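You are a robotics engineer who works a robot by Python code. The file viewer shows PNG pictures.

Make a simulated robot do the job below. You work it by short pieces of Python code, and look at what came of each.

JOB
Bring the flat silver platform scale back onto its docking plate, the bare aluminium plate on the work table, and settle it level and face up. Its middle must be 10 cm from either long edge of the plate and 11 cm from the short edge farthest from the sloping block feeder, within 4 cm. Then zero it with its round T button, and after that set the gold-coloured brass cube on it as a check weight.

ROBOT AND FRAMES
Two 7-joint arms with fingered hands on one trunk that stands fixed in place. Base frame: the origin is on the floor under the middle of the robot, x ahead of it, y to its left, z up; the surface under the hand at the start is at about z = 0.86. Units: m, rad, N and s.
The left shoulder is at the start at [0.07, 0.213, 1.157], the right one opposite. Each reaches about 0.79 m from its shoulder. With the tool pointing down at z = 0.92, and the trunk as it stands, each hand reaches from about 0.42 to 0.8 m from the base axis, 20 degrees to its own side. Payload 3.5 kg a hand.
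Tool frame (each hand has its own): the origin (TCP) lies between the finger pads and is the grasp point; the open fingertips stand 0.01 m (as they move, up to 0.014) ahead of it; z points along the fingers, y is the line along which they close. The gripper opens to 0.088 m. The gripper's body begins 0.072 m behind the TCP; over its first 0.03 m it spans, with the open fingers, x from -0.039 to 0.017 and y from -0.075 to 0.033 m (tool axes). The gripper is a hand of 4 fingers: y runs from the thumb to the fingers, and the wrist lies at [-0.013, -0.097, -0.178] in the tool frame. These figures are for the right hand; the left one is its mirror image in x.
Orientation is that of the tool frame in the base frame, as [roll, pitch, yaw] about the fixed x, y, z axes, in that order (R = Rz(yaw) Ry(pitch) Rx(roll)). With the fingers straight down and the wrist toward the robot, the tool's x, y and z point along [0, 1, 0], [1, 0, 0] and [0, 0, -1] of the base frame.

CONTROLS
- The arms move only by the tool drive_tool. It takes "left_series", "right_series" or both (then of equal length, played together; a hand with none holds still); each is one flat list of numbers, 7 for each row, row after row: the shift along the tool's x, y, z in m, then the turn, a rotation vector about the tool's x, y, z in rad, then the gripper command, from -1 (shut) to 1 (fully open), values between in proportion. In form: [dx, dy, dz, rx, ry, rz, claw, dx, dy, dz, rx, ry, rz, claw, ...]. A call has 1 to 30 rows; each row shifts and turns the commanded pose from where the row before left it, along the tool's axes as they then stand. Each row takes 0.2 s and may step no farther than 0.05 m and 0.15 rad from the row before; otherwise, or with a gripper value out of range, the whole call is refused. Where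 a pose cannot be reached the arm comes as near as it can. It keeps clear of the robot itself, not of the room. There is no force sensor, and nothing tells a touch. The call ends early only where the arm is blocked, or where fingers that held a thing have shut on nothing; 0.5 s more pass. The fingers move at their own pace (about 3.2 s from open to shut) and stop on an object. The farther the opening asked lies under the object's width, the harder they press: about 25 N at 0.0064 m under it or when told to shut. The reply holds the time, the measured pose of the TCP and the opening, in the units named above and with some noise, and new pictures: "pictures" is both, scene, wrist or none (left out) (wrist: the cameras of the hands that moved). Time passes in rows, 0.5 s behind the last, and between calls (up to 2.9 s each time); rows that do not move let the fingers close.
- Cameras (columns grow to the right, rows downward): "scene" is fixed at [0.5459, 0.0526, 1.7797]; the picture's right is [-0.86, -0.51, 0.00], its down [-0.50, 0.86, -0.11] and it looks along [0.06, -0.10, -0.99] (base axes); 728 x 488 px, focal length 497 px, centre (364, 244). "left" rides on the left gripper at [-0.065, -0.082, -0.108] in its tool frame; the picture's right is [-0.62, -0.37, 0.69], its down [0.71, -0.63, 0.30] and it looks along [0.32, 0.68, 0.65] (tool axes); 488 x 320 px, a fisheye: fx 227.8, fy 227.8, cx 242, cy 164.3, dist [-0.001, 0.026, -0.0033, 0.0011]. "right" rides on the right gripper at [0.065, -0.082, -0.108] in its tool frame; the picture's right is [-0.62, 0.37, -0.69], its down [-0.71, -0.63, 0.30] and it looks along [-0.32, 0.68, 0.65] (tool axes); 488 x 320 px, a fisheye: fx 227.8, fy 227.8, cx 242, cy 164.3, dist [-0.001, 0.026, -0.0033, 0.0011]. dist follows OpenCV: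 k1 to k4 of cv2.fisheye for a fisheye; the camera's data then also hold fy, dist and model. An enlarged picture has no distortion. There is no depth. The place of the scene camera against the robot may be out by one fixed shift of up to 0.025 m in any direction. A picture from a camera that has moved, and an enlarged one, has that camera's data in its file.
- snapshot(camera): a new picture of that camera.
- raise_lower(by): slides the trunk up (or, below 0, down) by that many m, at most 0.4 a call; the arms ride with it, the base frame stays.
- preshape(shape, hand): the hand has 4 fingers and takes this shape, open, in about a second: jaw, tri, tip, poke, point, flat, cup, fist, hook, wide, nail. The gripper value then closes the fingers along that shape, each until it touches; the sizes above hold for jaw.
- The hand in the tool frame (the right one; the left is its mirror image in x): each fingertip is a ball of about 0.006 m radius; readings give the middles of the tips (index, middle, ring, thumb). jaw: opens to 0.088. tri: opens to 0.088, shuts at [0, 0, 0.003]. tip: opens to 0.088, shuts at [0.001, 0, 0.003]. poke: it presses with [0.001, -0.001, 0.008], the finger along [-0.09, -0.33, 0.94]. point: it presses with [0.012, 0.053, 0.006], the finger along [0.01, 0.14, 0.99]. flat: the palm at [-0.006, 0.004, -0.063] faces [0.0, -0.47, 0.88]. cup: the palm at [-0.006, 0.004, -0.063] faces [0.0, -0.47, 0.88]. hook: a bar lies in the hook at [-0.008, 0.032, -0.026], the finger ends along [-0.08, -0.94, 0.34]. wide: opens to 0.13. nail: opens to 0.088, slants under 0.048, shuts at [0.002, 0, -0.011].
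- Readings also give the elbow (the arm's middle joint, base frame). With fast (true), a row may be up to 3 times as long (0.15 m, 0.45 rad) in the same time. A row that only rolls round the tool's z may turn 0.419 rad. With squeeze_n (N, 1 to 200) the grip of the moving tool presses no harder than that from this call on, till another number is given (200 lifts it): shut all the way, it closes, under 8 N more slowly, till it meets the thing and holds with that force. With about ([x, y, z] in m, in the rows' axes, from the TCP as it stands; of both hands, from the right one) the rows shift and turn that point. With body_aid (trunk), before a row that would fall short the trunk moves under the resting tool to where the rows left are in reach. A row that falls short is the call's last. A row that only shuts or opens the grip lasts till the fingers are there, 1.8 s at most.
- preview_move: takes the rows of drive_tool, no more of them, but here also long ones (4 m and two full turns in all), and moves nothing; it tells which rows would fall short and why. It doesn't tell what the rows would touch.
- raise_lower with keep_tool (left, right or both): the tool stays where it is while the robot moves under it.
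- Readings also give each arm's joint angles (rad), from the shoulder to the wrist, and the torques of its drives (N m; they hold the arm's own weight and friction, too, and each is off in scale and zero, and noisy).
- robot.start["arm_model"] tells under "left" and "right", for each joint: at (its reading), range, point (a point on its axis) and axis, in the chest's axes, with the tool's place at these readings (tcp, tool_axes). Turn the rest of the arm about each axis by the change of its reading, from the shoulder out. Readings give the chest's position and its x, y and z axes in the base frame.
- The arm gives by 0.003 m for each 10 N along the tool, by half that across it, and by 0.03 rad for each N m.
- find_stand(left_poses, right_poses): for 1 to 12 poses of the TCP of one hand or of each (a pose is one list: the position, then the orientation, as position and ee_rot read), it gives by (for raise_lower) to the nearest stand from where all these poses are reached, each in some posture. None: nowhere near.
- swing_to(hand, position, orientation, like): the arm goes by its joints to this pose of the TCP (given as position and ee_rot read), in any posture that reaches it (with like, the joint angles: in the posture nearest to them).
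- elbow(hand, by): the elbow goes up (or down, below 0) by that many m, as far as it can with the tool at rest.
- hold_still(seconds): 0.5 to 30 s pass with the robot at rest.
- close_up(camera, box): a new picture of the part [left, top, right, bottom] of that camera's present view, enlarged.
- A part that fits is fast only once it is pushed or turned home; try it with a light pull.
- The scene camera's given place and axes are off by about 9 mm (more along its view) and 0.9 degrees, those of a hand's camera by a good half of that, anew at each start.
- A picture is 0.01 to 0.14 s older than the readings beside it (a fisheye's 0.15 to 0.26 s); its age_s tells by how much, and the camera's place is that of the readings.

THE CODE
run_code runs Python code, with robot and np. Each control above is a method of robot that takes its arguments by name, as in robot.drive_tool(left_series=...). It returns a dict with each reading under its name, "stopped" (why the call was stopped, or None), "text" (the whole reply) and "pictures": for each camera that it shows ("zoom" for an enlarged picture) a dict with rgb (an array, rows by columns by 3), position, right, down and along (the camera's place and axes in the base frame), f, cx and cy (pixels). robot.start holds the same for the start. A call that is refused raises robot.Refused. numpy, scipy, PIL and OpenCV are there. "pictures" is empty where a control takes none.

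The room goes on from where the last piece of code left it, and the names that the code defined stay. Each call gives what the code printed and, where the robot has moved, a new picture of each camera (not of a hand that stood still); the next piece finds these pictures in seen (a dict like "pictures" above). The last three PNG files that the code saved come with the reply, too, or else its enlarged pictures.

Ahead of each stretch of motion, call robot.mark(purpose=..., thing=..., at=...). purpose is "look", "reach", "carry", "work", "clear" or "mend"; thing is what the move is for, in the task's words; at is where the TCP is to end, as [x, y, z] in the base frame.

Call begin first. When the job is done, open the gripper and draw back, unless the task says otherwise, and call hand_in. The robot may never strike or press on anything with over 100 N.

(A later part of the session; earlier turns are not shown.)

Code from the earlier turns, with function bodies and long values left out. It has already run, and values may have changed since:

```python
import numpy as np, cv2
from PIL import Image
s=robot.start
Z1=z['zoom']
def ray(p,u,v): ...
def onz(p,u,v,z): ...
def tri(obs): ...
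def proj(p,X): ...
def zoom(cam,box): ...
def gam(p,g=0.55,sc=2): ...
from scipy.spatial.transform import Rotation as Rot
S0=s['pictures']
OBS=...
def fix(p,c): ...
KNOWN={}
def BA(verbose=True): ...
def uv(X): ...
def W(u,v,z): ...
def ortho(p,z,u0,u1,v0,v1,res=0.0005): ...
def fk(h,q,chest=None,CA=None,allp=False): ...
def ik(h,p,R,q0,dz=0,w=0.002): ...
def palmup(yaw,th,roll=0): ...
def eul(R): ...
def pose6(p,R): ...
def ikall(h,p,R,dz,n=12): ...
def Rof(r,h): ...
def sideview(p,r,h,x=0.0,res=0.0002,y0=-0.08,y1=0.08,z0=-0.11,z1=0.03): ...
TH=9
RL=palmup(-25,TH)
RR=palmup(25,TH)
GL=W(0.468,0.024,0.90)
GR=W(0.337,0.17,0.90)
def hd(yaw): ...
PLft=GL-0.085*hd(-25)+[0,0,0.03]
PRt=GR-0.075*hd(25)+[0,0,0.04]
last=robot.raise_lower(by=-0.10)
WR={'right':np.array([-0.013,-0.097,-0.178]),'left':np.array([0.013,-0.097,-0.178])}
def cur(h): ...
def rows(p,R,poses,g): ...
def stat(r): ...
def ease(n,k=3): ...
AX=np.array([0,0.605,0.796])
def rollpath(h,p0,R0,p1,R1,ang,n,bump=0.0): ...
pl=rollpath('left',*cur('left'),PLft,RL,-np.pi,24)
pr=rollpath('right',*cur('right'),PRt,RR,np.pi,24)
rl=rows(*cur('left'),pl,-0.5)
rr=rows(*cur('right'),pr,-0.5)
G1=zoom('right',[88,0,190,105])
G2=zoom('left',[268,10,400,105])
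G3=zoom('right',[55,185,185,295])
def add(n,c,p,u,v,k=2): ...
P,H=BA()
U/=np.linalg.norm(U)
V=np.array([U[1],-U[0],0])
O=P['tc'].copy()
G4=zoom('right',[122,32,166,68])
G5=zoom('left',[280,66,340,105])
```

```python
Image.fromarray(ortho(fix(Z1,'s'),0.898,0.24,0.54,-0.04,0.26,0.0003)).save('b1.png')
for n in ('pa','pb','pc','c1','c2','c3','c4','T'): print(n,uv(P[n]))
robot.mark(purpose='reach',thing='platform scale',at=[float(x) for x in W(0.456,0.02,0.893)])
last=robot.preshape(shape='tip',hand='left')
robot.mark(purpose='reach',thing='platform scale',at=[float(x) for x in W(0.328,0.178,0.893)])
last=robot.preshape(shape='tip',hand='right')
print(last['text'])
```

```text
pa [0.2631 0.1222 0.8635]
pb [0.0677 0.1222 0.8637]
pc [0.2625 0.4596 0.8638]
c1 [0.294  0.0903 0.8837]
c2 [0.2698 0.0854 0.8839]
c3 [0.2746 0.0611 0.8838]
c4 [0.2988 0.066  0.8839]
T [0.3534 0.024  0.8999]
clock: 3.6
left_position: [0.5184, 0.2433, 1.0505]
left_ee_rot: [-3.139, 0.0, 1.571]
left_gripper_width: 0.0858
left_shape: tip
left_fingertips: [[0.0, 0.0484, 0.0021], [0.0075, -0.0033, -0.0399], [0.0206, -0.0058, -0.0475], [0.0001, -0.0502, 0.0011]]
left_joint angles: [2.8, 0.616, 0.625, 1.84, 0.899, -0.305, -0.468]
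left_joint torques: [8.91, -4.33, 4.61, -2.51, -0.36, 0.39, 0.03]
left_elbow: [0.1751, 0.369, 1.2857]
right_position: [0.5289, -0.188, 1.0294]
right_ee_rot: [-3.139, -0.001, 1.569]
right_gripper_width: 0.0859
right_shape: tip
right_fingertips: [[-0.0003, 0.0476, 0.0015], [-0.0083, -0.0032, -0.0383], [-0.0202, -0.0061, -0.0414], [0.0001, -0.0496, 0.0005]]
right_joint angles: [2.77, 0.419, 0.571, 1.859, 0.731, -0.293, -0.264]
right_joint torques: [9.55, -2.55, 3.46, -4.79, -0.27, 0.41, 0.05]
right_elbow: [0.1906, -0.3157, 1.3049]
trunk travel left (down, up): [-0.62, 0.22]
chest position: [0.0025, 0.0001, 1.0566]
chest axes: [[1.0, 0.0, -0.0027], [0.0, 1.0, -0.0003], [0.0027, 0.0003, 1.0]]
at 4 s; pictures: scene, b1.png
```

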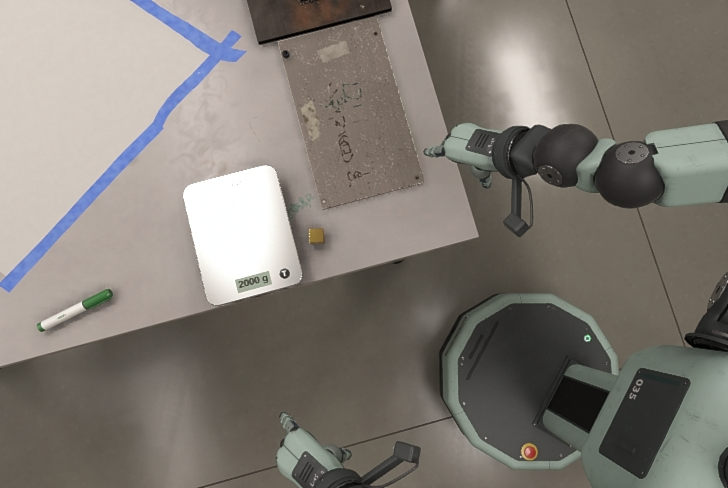

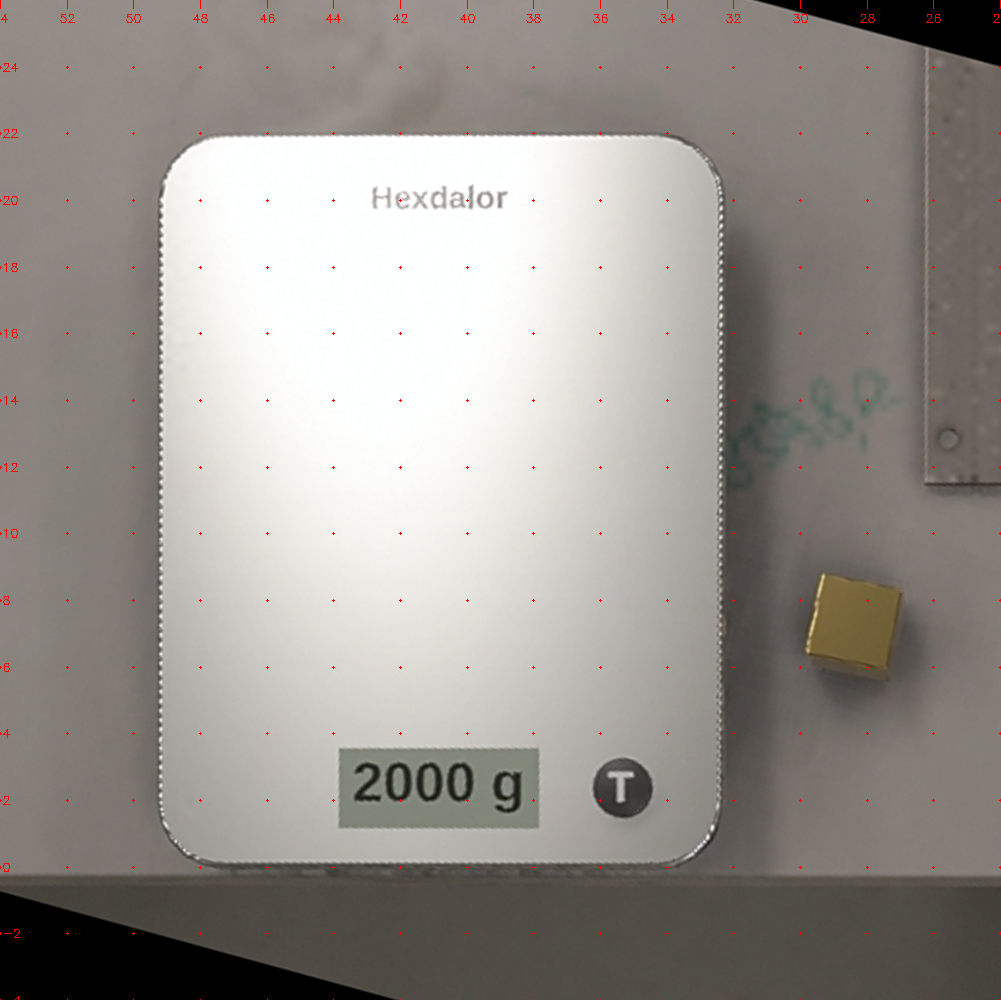

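```python
from scipy.spatial.transform import Slerp
TIP0={h:np.array(last[h+'_fingertips']) for h in('left','right')}
def cradle(h,I,T,psi):
    y=(I-T)/np.linalg.norm(I-T); z=np.array([0,0,-1.]); x=np.cross(y,z)
    sg=1 if h=='right' else -1
    R=np.stack([x,y,z],1)@Rot.from_rotvec([0,sg*np.radians(psi),0]).as_matrix()
    mid=(TIP0[h][0]+TIP0[h][3])/2
    return (I+T)/2-R@mid,R
ZC=0.8925
GR,RR=cradle('right',W(0.344,0.226,ZC),W(0.3162,0.1329,ZC),38)
GL,RL=cradle('left',W(0.4987,0.04,ZC),W(0.4116,-0.0063,ZC),26)
SHIFT=W(0.1654,0.2322,0)-W(0.4078,0.110,0)
print(GR,GL,SHIFT); print(RR,RL,sep='\n')
for h,G,R,sy in(('right',GR,RR,-.213),('left',GL,RL,.213)):
    for d in (np.zeros(3),np.array([0,0,.03]),SHIFT+[0,0,.03],SHIFT+[0,0,-.02]):
        w=G+d+R@WR[h]; q,e,a=ik(h,G+d,R,np.array(last[h+'_joint angles']),-0.1,0.0005)
        print(h,w,np.linalg.norm(w-[.07,sy,1.057]).round(4),q,round(e,4))
print(robot.find_stand(left_poses=[pose6(GL,RL),pose6(GL+SHIFT,RL)],right_poses=[pose6(GR,RR),pose6(GR+SHIFT,RR)])['text'])
def path(p0,R0,p1,R1,n,ctrl=None,k=3):
    sl=Slerp([0,1],Rot.from_matrix([R0,R1])); out=[]
    pts=[p0]+([] if ctrl is None else list(ctrl))+[p1]
    for t in ease(n,k):
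        t=min(t,1.0); b=[np.array(x,float) for x in pts]
        while len(b)>1: b=[b[i]*(1-t)+b[i+1]*t for i in range(len(b)-1)]
        out.append((b[0],sl(t).as_matrix()))
    return out
OUTL=(U-V); OUTR=-OUTL
UP=np.array([0,0,1.])
PLft=GL+0.007*OUTL+0.025*UP; PRt=GR+0.007*OUTR+0.025*UP
pl=path(*cur('left'),PLft,RL,14,[PLft+0.07*UP]); pr=path(*cur('right'),PRt,RR,14,[PRt+0.07*UP])
rl=rows(*cur('left'),pl,1); rr=rows(*cur('right'),pr,1)
print(stat(rl),stat(rr))
ex=lambda G,R:[(G,R),(G+.03*UP,R),(G+SHIFT+.03*UP,R),(G+SHIFT-.025*UP,R)]
print(robot.preview_move(left_series=rows(*cur('left'),pl+ex(GL,RL),1),right_series=rows(*cur('right'),pr+ex(GR,RR),1))['text'])
```

```text
[ 0.7861 -0.0527  0.8933] [0.7583 0.1524 0.894 ] [-0.0834 -0.2583  0.    ]
[[ 0.3702  0.8828  0.2893]
 [ 0.6956 -0.4698  0.5435]
 [ 0.6157  0.     -0.788 ]]
[[-0.2681  0.9545  0.1308]
 [ 0.8579  0.2983 -0.4184]
 [-0.4384  0.     -0.8988]]
right [ 0.6441 -0.1129  1.0256] 0.5837 [ 1.7148 -0.1003  0.5798  0.4126  0.3587 -0.3387  0.3364] 0.0
right [ 0.6441 -0.1129  1.0556] 0.5828 [ 1.7743 -0.1016  0.568   0.4254  0.3762 -0.3832  0.3521] 0.0
right [ 0.5607 -0.3712  1.0556] 0.5156 [ 2.0941  0.7047  0.632   1.2056  0.2821 -0.185  -0.0721] 0.0
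right [ 0.5607 -0.3712  1.0056] 0.5182 [ 1.9806  0.7092  0.6342  1.1951  0.1974 -0.1242 -0.0832] 0.0
left [0.639  0.2091 1.0482] 0.569 [ 1.8345  0.1743  0.7373  0.6619  0.4583 -0.3736 -0.1527] 0.0
left [0.639  0.2091 1.0782] 0.5694 [ 1.887   0.1611  0.7157  0.6475  0.48   -0.4299 -0.1385] 0.0
left [ 0.5556 -0.0493  1.0782] 0.5523 [ 1.9693 -0.3004  0.8411  0.7639  0.7398 -0.2102  0.228 ] 0.0
left [ 0.5556 -0.0493  1.0282] 0.5526 [ 1.8673 -0.2915  0.8463  0.7751  0.7097 -0.1052  0.214 ] 0.0
by: None
(14, np.float64(0.0384), np.float64(0.0454)) (14, np.float64(0.0424), np.float64(0.0681))
every row is in reach
left fingertips at the last pose, as now bent (base frame): [[0.721, -0.092, 0.867], [0.665, -0.084, 0.901], [0.657, -0.07, 0.901], [0.627, -0.121, 0.867]]
right fingertips at the last pose, as now bent (base frame): [[0.745, -0.332, 0.869], [0.686, -0.336, 0.895], [0.677, -0.345, 0.89], [0.658, -0.287, 0.869]]
at 4 s; pictures: scene
```

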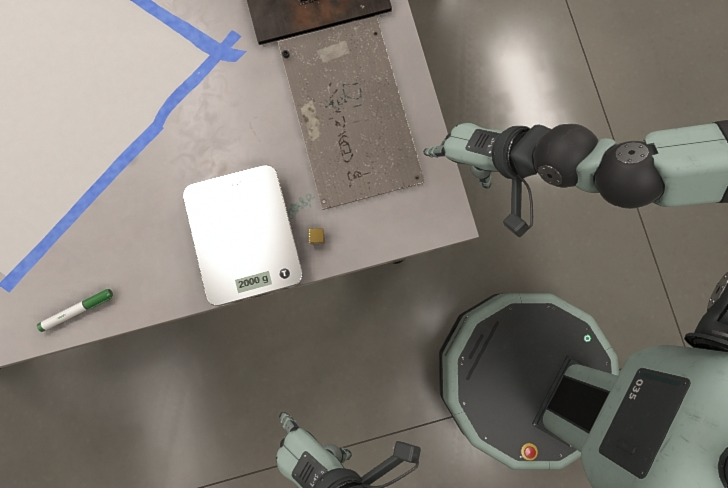

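```python
GR,RR=cradle('right',W(0.344,0.226,ZC),W(0.3162,0.1329,ZC),42)
GL,RL=cradle('left',W(0.4987,0.04,ZC),W(0.4116,-0.0063,ZC),29)
PLft=GL+0.007*OUTL+0.022*UP; PRt=GR+0.007*OUTR+0.022*UP
pl=path(*cur('left'),PLft,RL,14,[PLft+0.07*UP]); pr=path(*cur('right'),PRt,RR,14,[PRt+0.07*UP])
rl=rows(*cur('left'),pl,1); rr=rows(*cur('right'),pr,1)
def tipsW(h,r=None):
    r=r or last; return np.array(r[h+'_fingertips'])@Rof(r,h).T+r[h+'_position']
def rep():
    print(last['text'])
    for h in('left','right'): print(h,'index',uv(tipsW(h)[0]),'thumb',uv(tipsW(h)[3]))
robot.mark(purpose='reach',thing='platform scale',at=[float(x) for x in GR])
last=robot.drive_tool(left_series=rl,right_series=rr); rep()
print(PLft,PRt,eul(RL),eul(RR))
```

```text
clock: 7.6
left_position: [0.7576, 0.1627, 0.9158]
left_ee_rot: [3.141, 0.509, 1.87]
left_gripper_width: 0.0858
left_shape: tip
left_fingertips: [[0.0, 0.0484, 0.0021], [0.0075, -0.0033, -0.0399], [0.0206, -0.0058, -0.0475], [0.0001, -0.0502, 0.0011]]
left_joint angles: [1.895, 0.26, 0.785, 0.764, 0.452, -0.351, -0.162]
left_joint torques: [16.41, -1.25, 3.36, -2.66, -0.81, 0.23, -0.01]
left_elbow: [0.3523, 0.2709, 1.1313]
right_position: [0.7854, -0.0608, 0.9169]
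right_ee_rot: [3.133, -0.732, 1.091]
right_gripper_width: 0.0859
right_shape: tip
right_fingertips: [[-0.0003, 0.0476, 0.0015], [-0.0082, -0.0031, -0.0388], [-0.0203, -0.0059, -0.046], [0.0001, -0.0496, 0.0005]]
right_joint angles: [1.819, 0.054, 0.784, 0.674, 0.394, -0.166, 0.225]
right_joint torques: [17.5, -0.24, 2.89, -4.52, -0.78, 0.33, 0.06]
right_elbow: [0.3603, -0.2059, 1.1086]
left joints allow a turn about the tool's z of: [0.698, -0.349]
right joints allow a turn about the tool's z of: [0.175, -0.873]
trunk travel left (down, up): [-0.62, 0.22]
chest position: [0.0043, -0.0001, 1.0562]
chest axes: [[1.0, 0.0, -0.0044], [0.0, 1.0, -0.0004], [0.0044, 0.0004, 1.0]]
left index [0.5053 0.0327 0.914 ] thumb [ 0.4186 -0.0144  0.9148]
right index [0.3382 0.2311 0.9159] thumb [0.3097 0.1382 0.9163]
[0.7582 0.1624 0.9159] [ 0.7861 -0.0626  0.9153] [-3.1416  0.5061  1.8737] [ 3.1416 -0.733   1.0817]
at 8 s; pictures: scene, right, left
```

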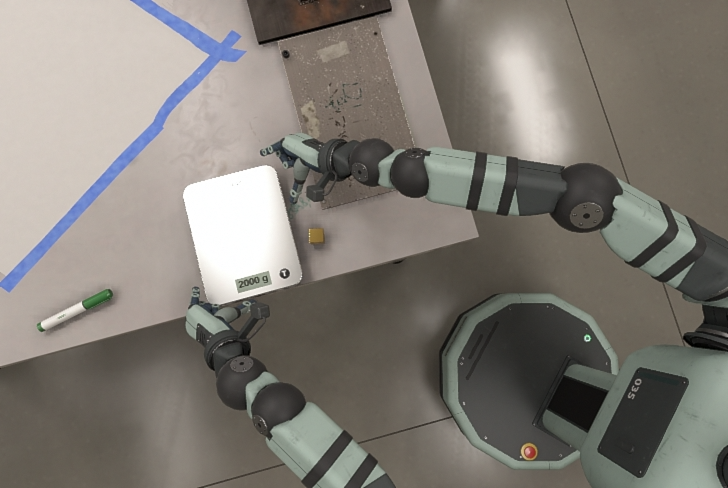

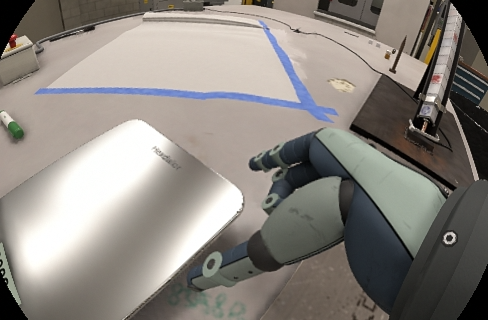

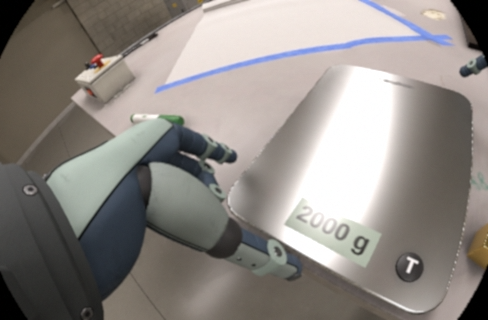

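```python
def outline(u0=0.3228,u1=0.4927,v0=0.0003,v1=0.220,z=0.898,r=0.018,n=8):
    pts=[]
    for (cu,cv,a0) in[(u1-r,v1-r,0),(u0+r,v1-r,90),(u0+r,v0+r,180),(u1-r,v0+r,270)]:
        for a in np.radians(np.linspace(a0,a0+90,n)): pts.append(W(cu+r*np.cos(a),cv+r*np.sin(a),z))
    out=[]
    for a,b in zip(pts,pts[1:]+pts[:1]):
        m=max(1,int(np.linalg.norm(b-a)/0.004)); out+=[a+(b-a)*i/m for i in range(m)]
    return np.array(out)
def over(p,c,sc=2,g=0.7,ol=None,pts=True):
    im=gam(p,g,sc).copy(); q=fix(p,c)
    def px(X): return [tuple(int(round((a+.5)*sc-.5)) for a in np.clip(b,-5000,5000)) for b in proj(q,X)]
    if ol is not None:
        for x in px(ol): cv2.circle(im,x,1,(255,0,0),-1)
    if pts:
        for n in P:
            if (P[n]-q['position'])@q['along']>0.02:
                x=px(P[n])[0]; cv2.circle(im,x,2,(255,0,255),-1)
    for h in('left','right'):
        for t in tipsW(h)[[0,3]]:
            d=t-q['position']
            if d@q['along']<0.02: continue
            d/=np.linalg.norm(d); a=np.cross(d,[0.3,0.5,0.8]); a/=np.linalg.norm(a); b=np.cross(d,a)
            for x in px(np.array([t+0.0062*(a*np.cos(k)+b*np.sin(k)) for k in np.linspace(0,6.28,30)])): cv2.circle(im,x,1,(255,255,0),-1)
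    return im
H1=zoom('left',[200,120,430,315]); H2=zoom('right',[160,90,350,318]); H3=zoom('scene',[170,130,340,330])
hov=last
for i,(p,c) in enumerate([(H1,'l'),(H2,'r'),(H3,'s')]): Image.fromarray(over(p,c,ol=outline())).save(f'b{i+1}.png')
```

```text
at 8 s; pictures: b1.png, b2.png, b3.png
```

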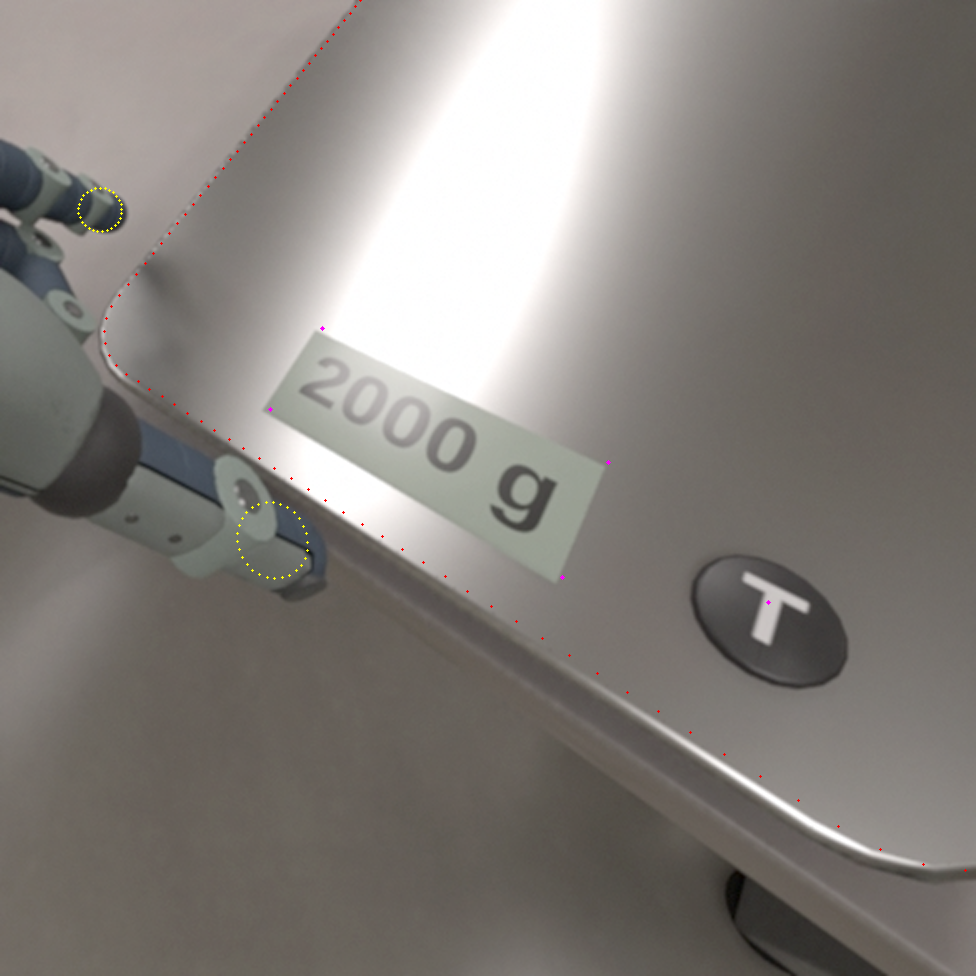

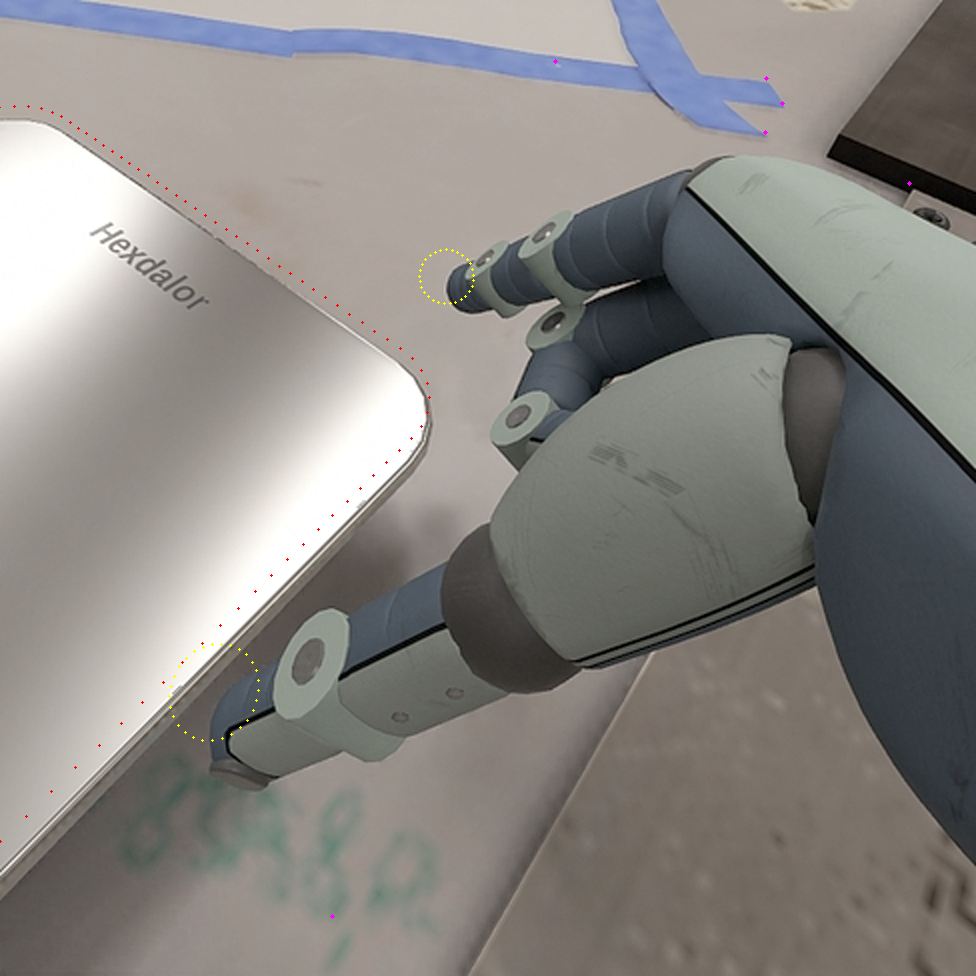

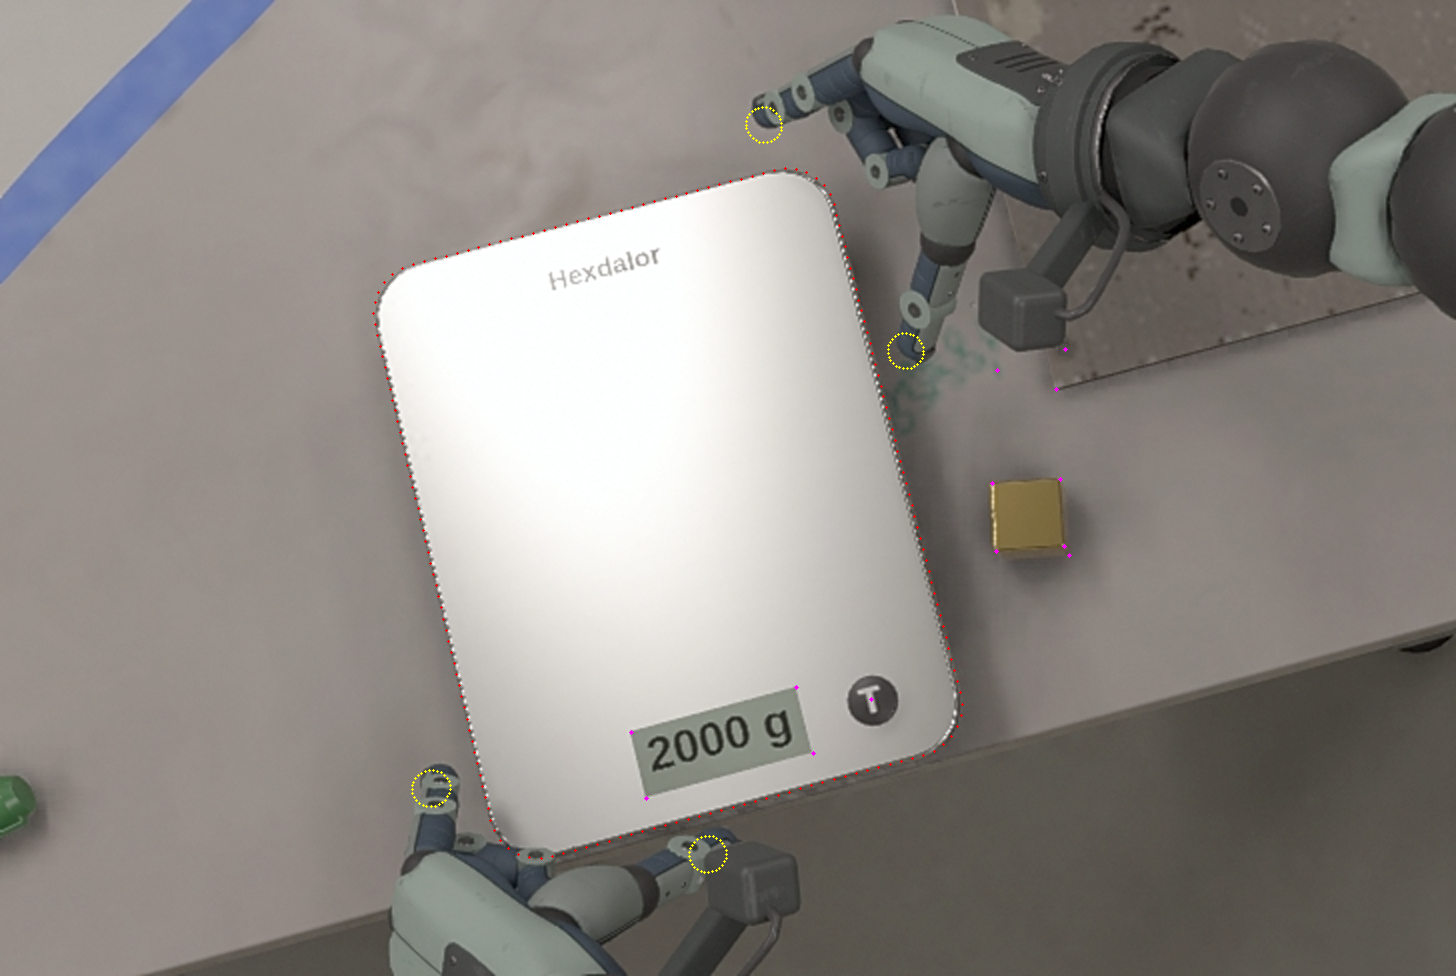

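```python
def camM(p):
    M=np.stack([p['right'],p['down'],p['along']],1); u_,_,vt=np.linalg.svd(M); return u_@vt
MR={h:Rot.from_matrix([Rof(s,h).T@camM(S0[h]),Rof(hov,h).T@camM(hov['pictures'][h] if hov['pictures'] else {'left':H1,'right':H2}[h])]).mean().as_matrix() for h in('left','right')}
MP={'left':np.array([-0.065,-0.082,-0.108]),'right':np.array([0.065,-0.082,-0.108])}
def tcp_from(p,h):
    R=camM(p)@MR[h].T; return np.array(p['position'])-R@MP[h],R
for h,p in(('left',H1),('right',H2)):
    t,R=tcp_from(p,h); print(h,t,eul(R),hov[h+'_position'])
    tp=np.array(hov[h+'_fingertips'])@R.T+t
    KNOWN[h[0]+'i']=(tp[0],0.0007); KNOWN[h[0]+'t']=(tp[3],0.0007)
for n,u,v in [('li',107,213),('lt',289,557),('d1',316,331),('d2',607,463),('d3',558,583),('d4',263,411)]: add(n,'l',H1,u,v)
for n,u,v in [('ri',473,287),('rt',255,730),('g',341,950),('t1',767,136),('t2',784,107),('t3',768,83),('t4',557,65),('pc',911,190)]: add(n,'r',H2,u,v)
for n,u,v in [('ri',768,110),('rt',915,345),('li',441,782),('lt',720,846)]: add(n,'s',H3,u,v)
P,H=BA()
for n in KNOWN: print(n,P[n]-KNOWN[n][0])
print(np.linalg.norm(P['pa']-P['pb']),np.linalg.norm(P['pa']-P['pc']),np.linalg.norm(P['c1']-P['c2']))
U=P['pa']-P['pb'];U[2]=0;U/=np.linalg.norm(U); V=np.array([U[1],-U[0],0]); O=P['tc'].copy(); O[2]=0
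ZS=np.mean([P[n][2] for n in('d1','d2','d3','d4')]); print(ZS)
for n in ('pa','pb','pc','c1','c2','c3','c4','T','d1','d3','li','lt','ri','rt'): print(n,uv(P[n]))
for i,(p,c) in enumerate([(H1,'l'),(H2,'r'),(H3,'s')]): Image.fromarray(over(p,c,ol=outline(z=ZS))).save(f'b{i+1}.png')
```

```text
left [0.7567 0.1628 0.9165] [3.1397 0.5097 1.8691] [0.7576, 0.1627, 0.9158]
right [ 0.7839 -0.0619  0.9169] [ 3.1342 -0.7329  1.0909] [0.7854, -0.0608, 0.9169]
{'s': array([-0.0069,  0.0068,  0.0277,  0.0105,  0.0064,  0.008 ]), 'l': array([-0.0003,  0.0043,  0.0032, -0.0056, -0.0018,  0.0026]), 'r': array([ 0.0006, -0.0026,  0.0034, -0.0045,  0.0027,  0.0044])}
{'table': (np.float64(0.8581), np.float64(0.0012)), 'plate': (np.float64(0.8622), np.float64(0.0012)), 'cube': (np.float64(0.8825), np.float64(0.0011))}
d1 [0.7596 0.129  0.8972] [0.3, 0.5, 0.6, 0.6, 0.5, 0.9]
d2 [0.7176 0.0865 0.8968] [0.3, 0.2, 0.6, 1.5, 0.4, 0.9]
d3 [0.7004 0.1034 0.897 ] [0.4, 0.2, 0.8, 1.3, 1.3, 0.5]
d4 [0.7428 0.1459 0.8967] [0.1, 0.2, 0.5, 0.8]
T [0.6921 0.0771 0.8988] [0.3, 0.7, 1.4]
c1 [ 0.6973 -0.0113  0.8823] [0.4, 0.6, 0.2, 1.2, 0.3]
c2 [ 0.6769 -0.025   0.8825] [0.6, 1.0, 0.3, 1.3, 0.3]
c3 [ 0.6631 -0.0047  0.8824] [0.6, 0.4, 0.3, 0.4, 0.2]
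c4 [0.6835 0.0091 0.8826] [0.5, 0.3, 0.4, 1.0, 0.6]
cb3 [ 0.6628 -0.0046  0.8582] [0.3, 0.9, 0.6, 0.8, 0.6]
pa [ 0.6983 -0.0555  0.862 ] [0.6, 0.5, 0.5, 1.7, 0.4]
ph [ 0.7032 -0.0702  0.8623] [0.4, 0.4, 0.4, 1.1, 0.7]
g [ 0.7215 -0.0513  0.8582] [0.9, 0.5, 0.4, 3.3]
pb [ 0.5611 -0.1934  0.8621] [0.2, 0.5, 0.4]
pbh [ 0.5779 -0.1934  0.8621] [0.2, 0.3, 0.5]
pc [ 0.9362 -0.2925  0.8623] [0.4, 0.3, 0.3]
tc [ 0.4275 -0.1554  0.8581] [0.3, 0.6, 0.3]
t1 [ 0.9777 -0.2488  0.8581] [0.2, 0.4, 0.7, 1.0]
t2 [ 1.0024 -0.2686  0.8582] [0.3, 0.2, 0.8]
t3 [ 1.0248 -0.2706  0.858 ] [0.3, 0.5, 0.5]
t4 [ 1.0332 -0.1655  0.8581] [0.3, 0.3, 0.7, 1.0]
t5 [1.1048 0.3521 0.8579] [0.4, 0.6, 0.7]
t6 [1.1265 0.3306 0.8582] [0.3, 0.4]
li [0.8026 0.175  0.9136] [1.4, 0.2]
lt [0.7079 0.1464 0.9151] [0.7, 1.2]
ri [ 0.8274 -0.0837  0.9161] [0.1, 1.4]
rt [ 0.7399 -0.0385  0.9161] [0.5, 1.7]
li [-0.0006 -0.0011 -0.0011]
lt [-0.0009 -0.0011 -0.0002]
ri [ 0.001  -0.0002  0.0003]
rt [-0.0004 -0.     -0.0002]
0.19451458897795318 0.3358099387502553 0.02456146446295547
0.8969276782096732
pa [0.2618 0.1214 0.862 ]
pb [0.0673 0.1214 0.8621]
pc [0.2618 0.4572 0.8623]
c1 [0.2925 0.0896 0.8823]
c2 [0.2684 0.0847 0.8825]
c3 [0.273  0.0606 0.8824]
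c4 [0.2972 0.0654 0.8826]
T [0.3514 0.0235 0.8988]
d1 [0.4359 0.0347 0.8972]
d3 [0.3759 0.0108 0.897 ]
li [0.4988 0.0327 0.9136]
lt [ 0.4117 -0.0142  0.9151]
ri [0.333  0.2328 0.9161]
rt [0.3032 0.1389 0.9161]
at 8 s; pictures: b1.png, b2.png, b3.png
```

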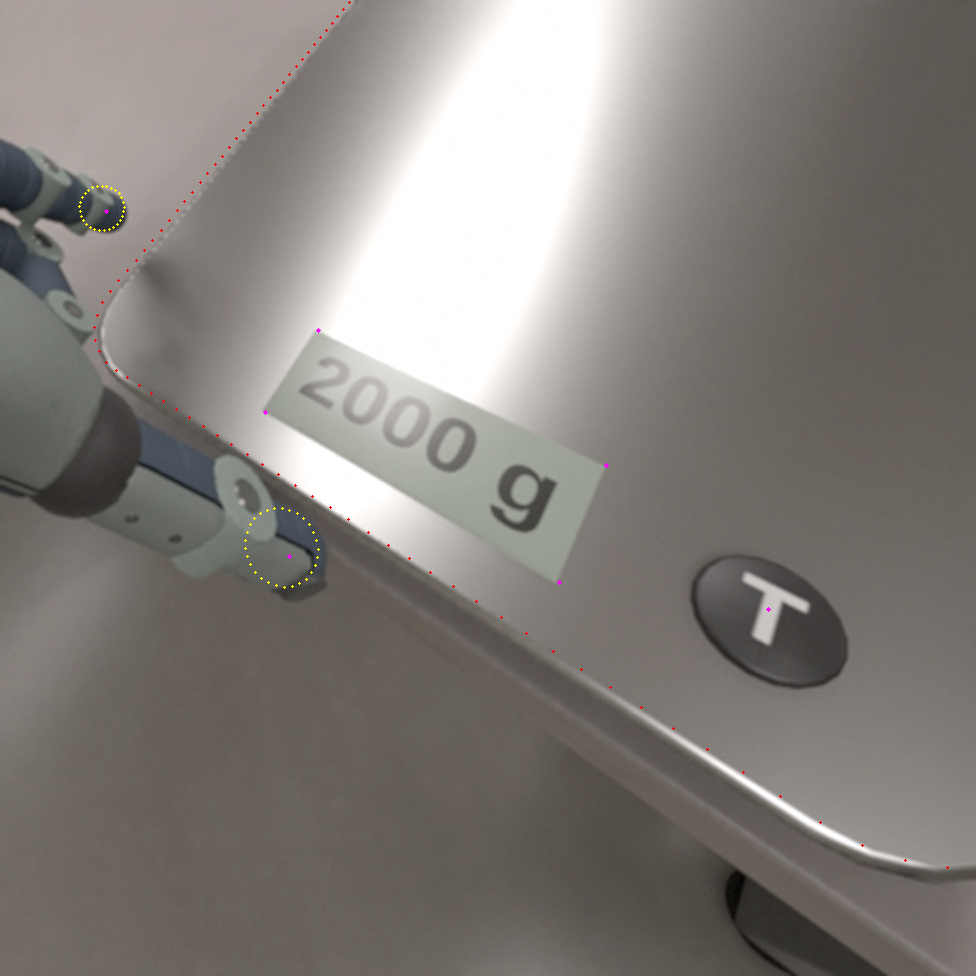

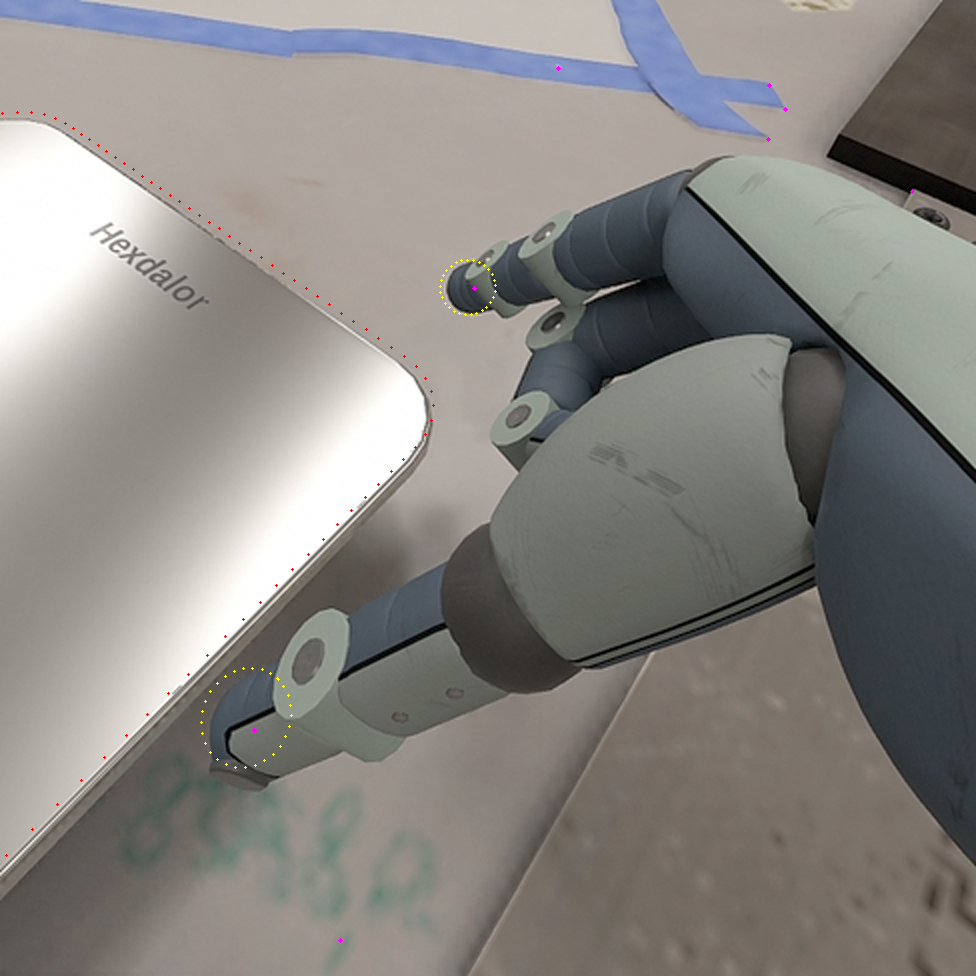

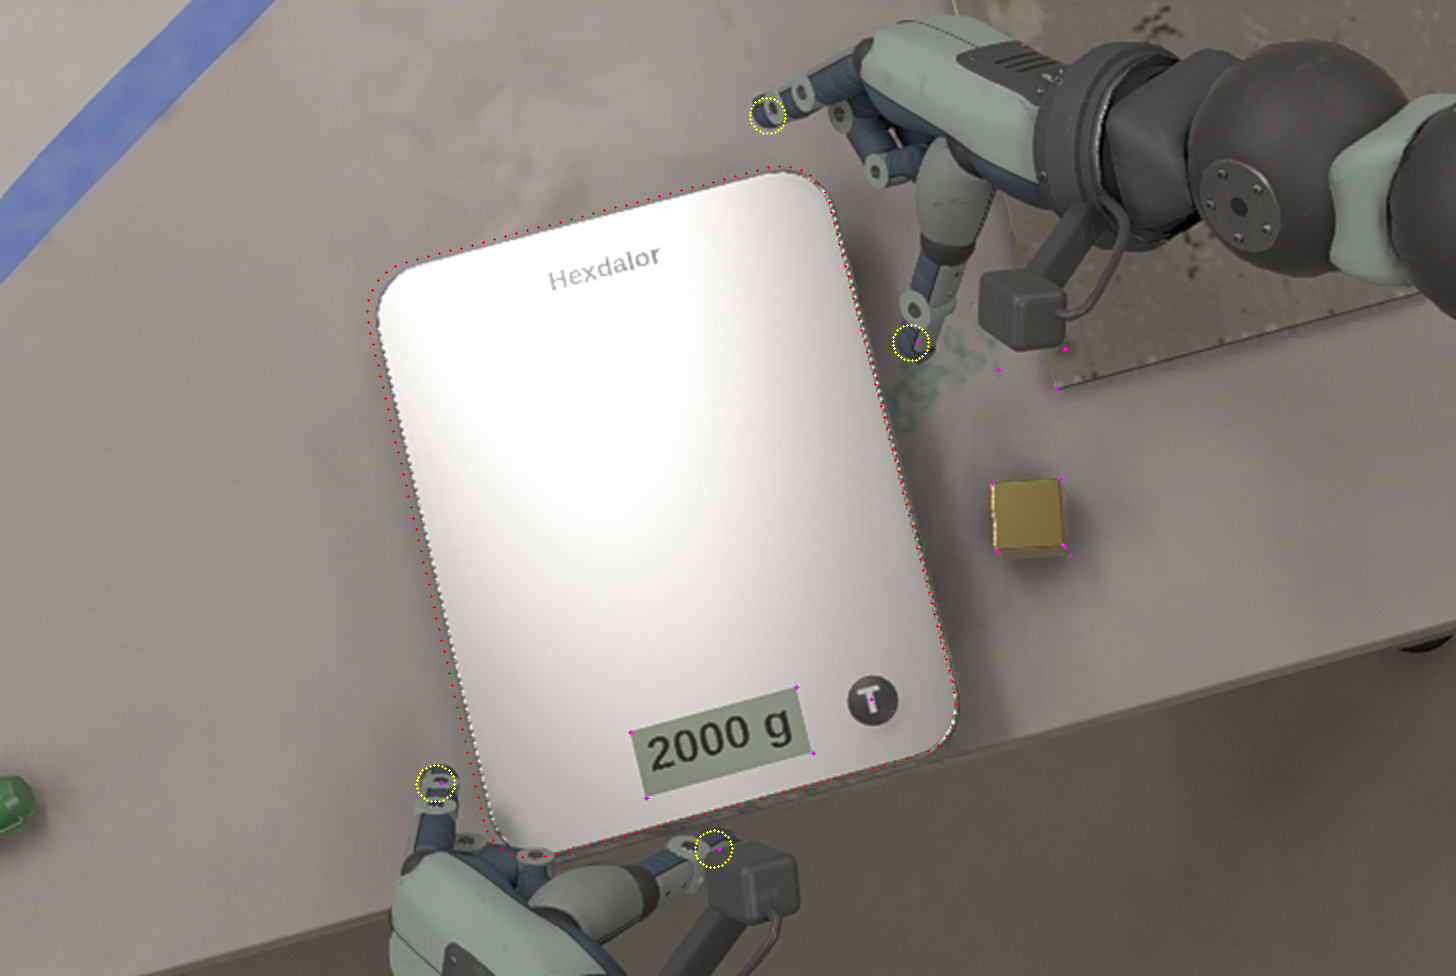

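```python
for n in list(KNOWN): P.pop(n,None)
SC=dict(u0=0.3213,u1=0.4903,v0=0.0002,v1=0.2186,z=0.8966)
ZC=0.8915
GR,RR=cradle('right',W(0.3425,0.2246,ZC),W(0.3150,0.1314,ZC),42)
GL,RL=cradle('left',W(0.4968,0.04,ZC),W(0.4097,-0.0061,ZC),29)
OUTL=(U-V); OUTR=-OUTL
def cur(h):
    p=robot.snapshot(camera=h)['pictures'][h]; return tcp_from(p,h)
cl,cr=cur('left'),cur('right'); print(cl[0],cr[0])
def appr(c,G,R,OUT):
    return path(*c,G-0.001*OUT,R,8,[G+0.007*OUT,G+0.006*OUT],k=2)
rl=rows(*cl,appr(cl,GL,RL,OUTL),1); rr=rows(*cr,appr(cr,GR,RR,OUTR),1)
robot.mark(purpose='reach',thing='platform scale',at=[float(x) for x in GR])
last=robot.drive_tool(left_series=rl,right_series=rr)
def tipsW(h,r=None):
    r=r or last
    t,R=tcp_from(r['pictures'][h],h) if h in r['pictures'] else (np.array(r[h+'_position']),Rof(r,h))
    return np.array(r[h+'_fingertips'])@R.T+t
rep()
def look3(ol=None,sbox=[170,130,340,330]):
    global H1_,H2_,H3_
    H1_=zoom('left',[190,110,390,310]); H2_=zoom('right',[130,110,330,310]); H3_=zoom('scene',sbox)
    for i,(p,c) in enumerate([(H1_,'l'),(H2_,'r'),(H3_,'s')]): Image.fromarray(over(p,c,ol=ol)).save(f'b{i+1}.png')
look3(outline(**SC))
```

```text
[0.7567 0.1628 0.9165] [ 0.7839 -0.0619  0.9169]
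clock: 9.6
left_position: [0.7618, 0.1543, 0.8929]
left_ee_rot: [-3.14, 0.5, 1.875]
left_gripper_width: 0.0858
left_shape: tip
left_fingertips: [[-0.0002, 0.0491, 0.0021], [0.0075, -0.0033, -0.0399], [0.0206, -0.0058, -0.0475], [0.0006, -0.0516, 0.0006]]
left_joint angles: [1.841, 0.225, 0.778, 0.723, 0.433, -0.335, -0.152]
left_joint torques: [16.49, -2.07, 3.81, -1.67, -1.15, -0.15, 0.08]
left_elbow: [0.3583, 0.2601, 1.1147]
right_position: [0.7871, -0.0476, 0.8927]
right_ee_rot: [-3.139, -0.735, 1.065]
right_gripper_width: 0.0865
right_shape: tip
right_fingertips: [[0.0003, 0.0491, 0.0024], [-0.0082, -0.0031, -0.0388], [-0.0203, -0.0059, -0.046], [-0.0009, -0.0501, 0.0007]]
right_joint angles: [1.745, -0.009, 0.773, 0.576, 0.393, -0.168, 0.246]
right_joint torques: [17.55, -1.43, 2.93, -3.57, -1.38, 0.18, 0.06]
right_elbow: [0.3641, -0.1879, 1.0888]
left joints allow a turn about the tool's z of: [0.698, -0.349]
right joints allow a turn about the tool's z of: [0.175, -0.873]
trunk travel left (down, up): [-0.62, 0.22]
chest position: [0.0045, 0.0001, 1.0563]
chest axes: [[1.0, 0.0, -0.0046], [0.0, 1.0, -0.0006], [0.0046, 0.0006, 1.0]]
left index [0.4982 0.0423 0.8911] thumb [ 0.4098 -0.0058  0.8922]
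right index [0.3454 0.2255 0.891 ] thumb [0.3161 0.1307 0.8917]
at 10 s; pictures: scene, right, left, b1.png, b2.png, b3.png
```

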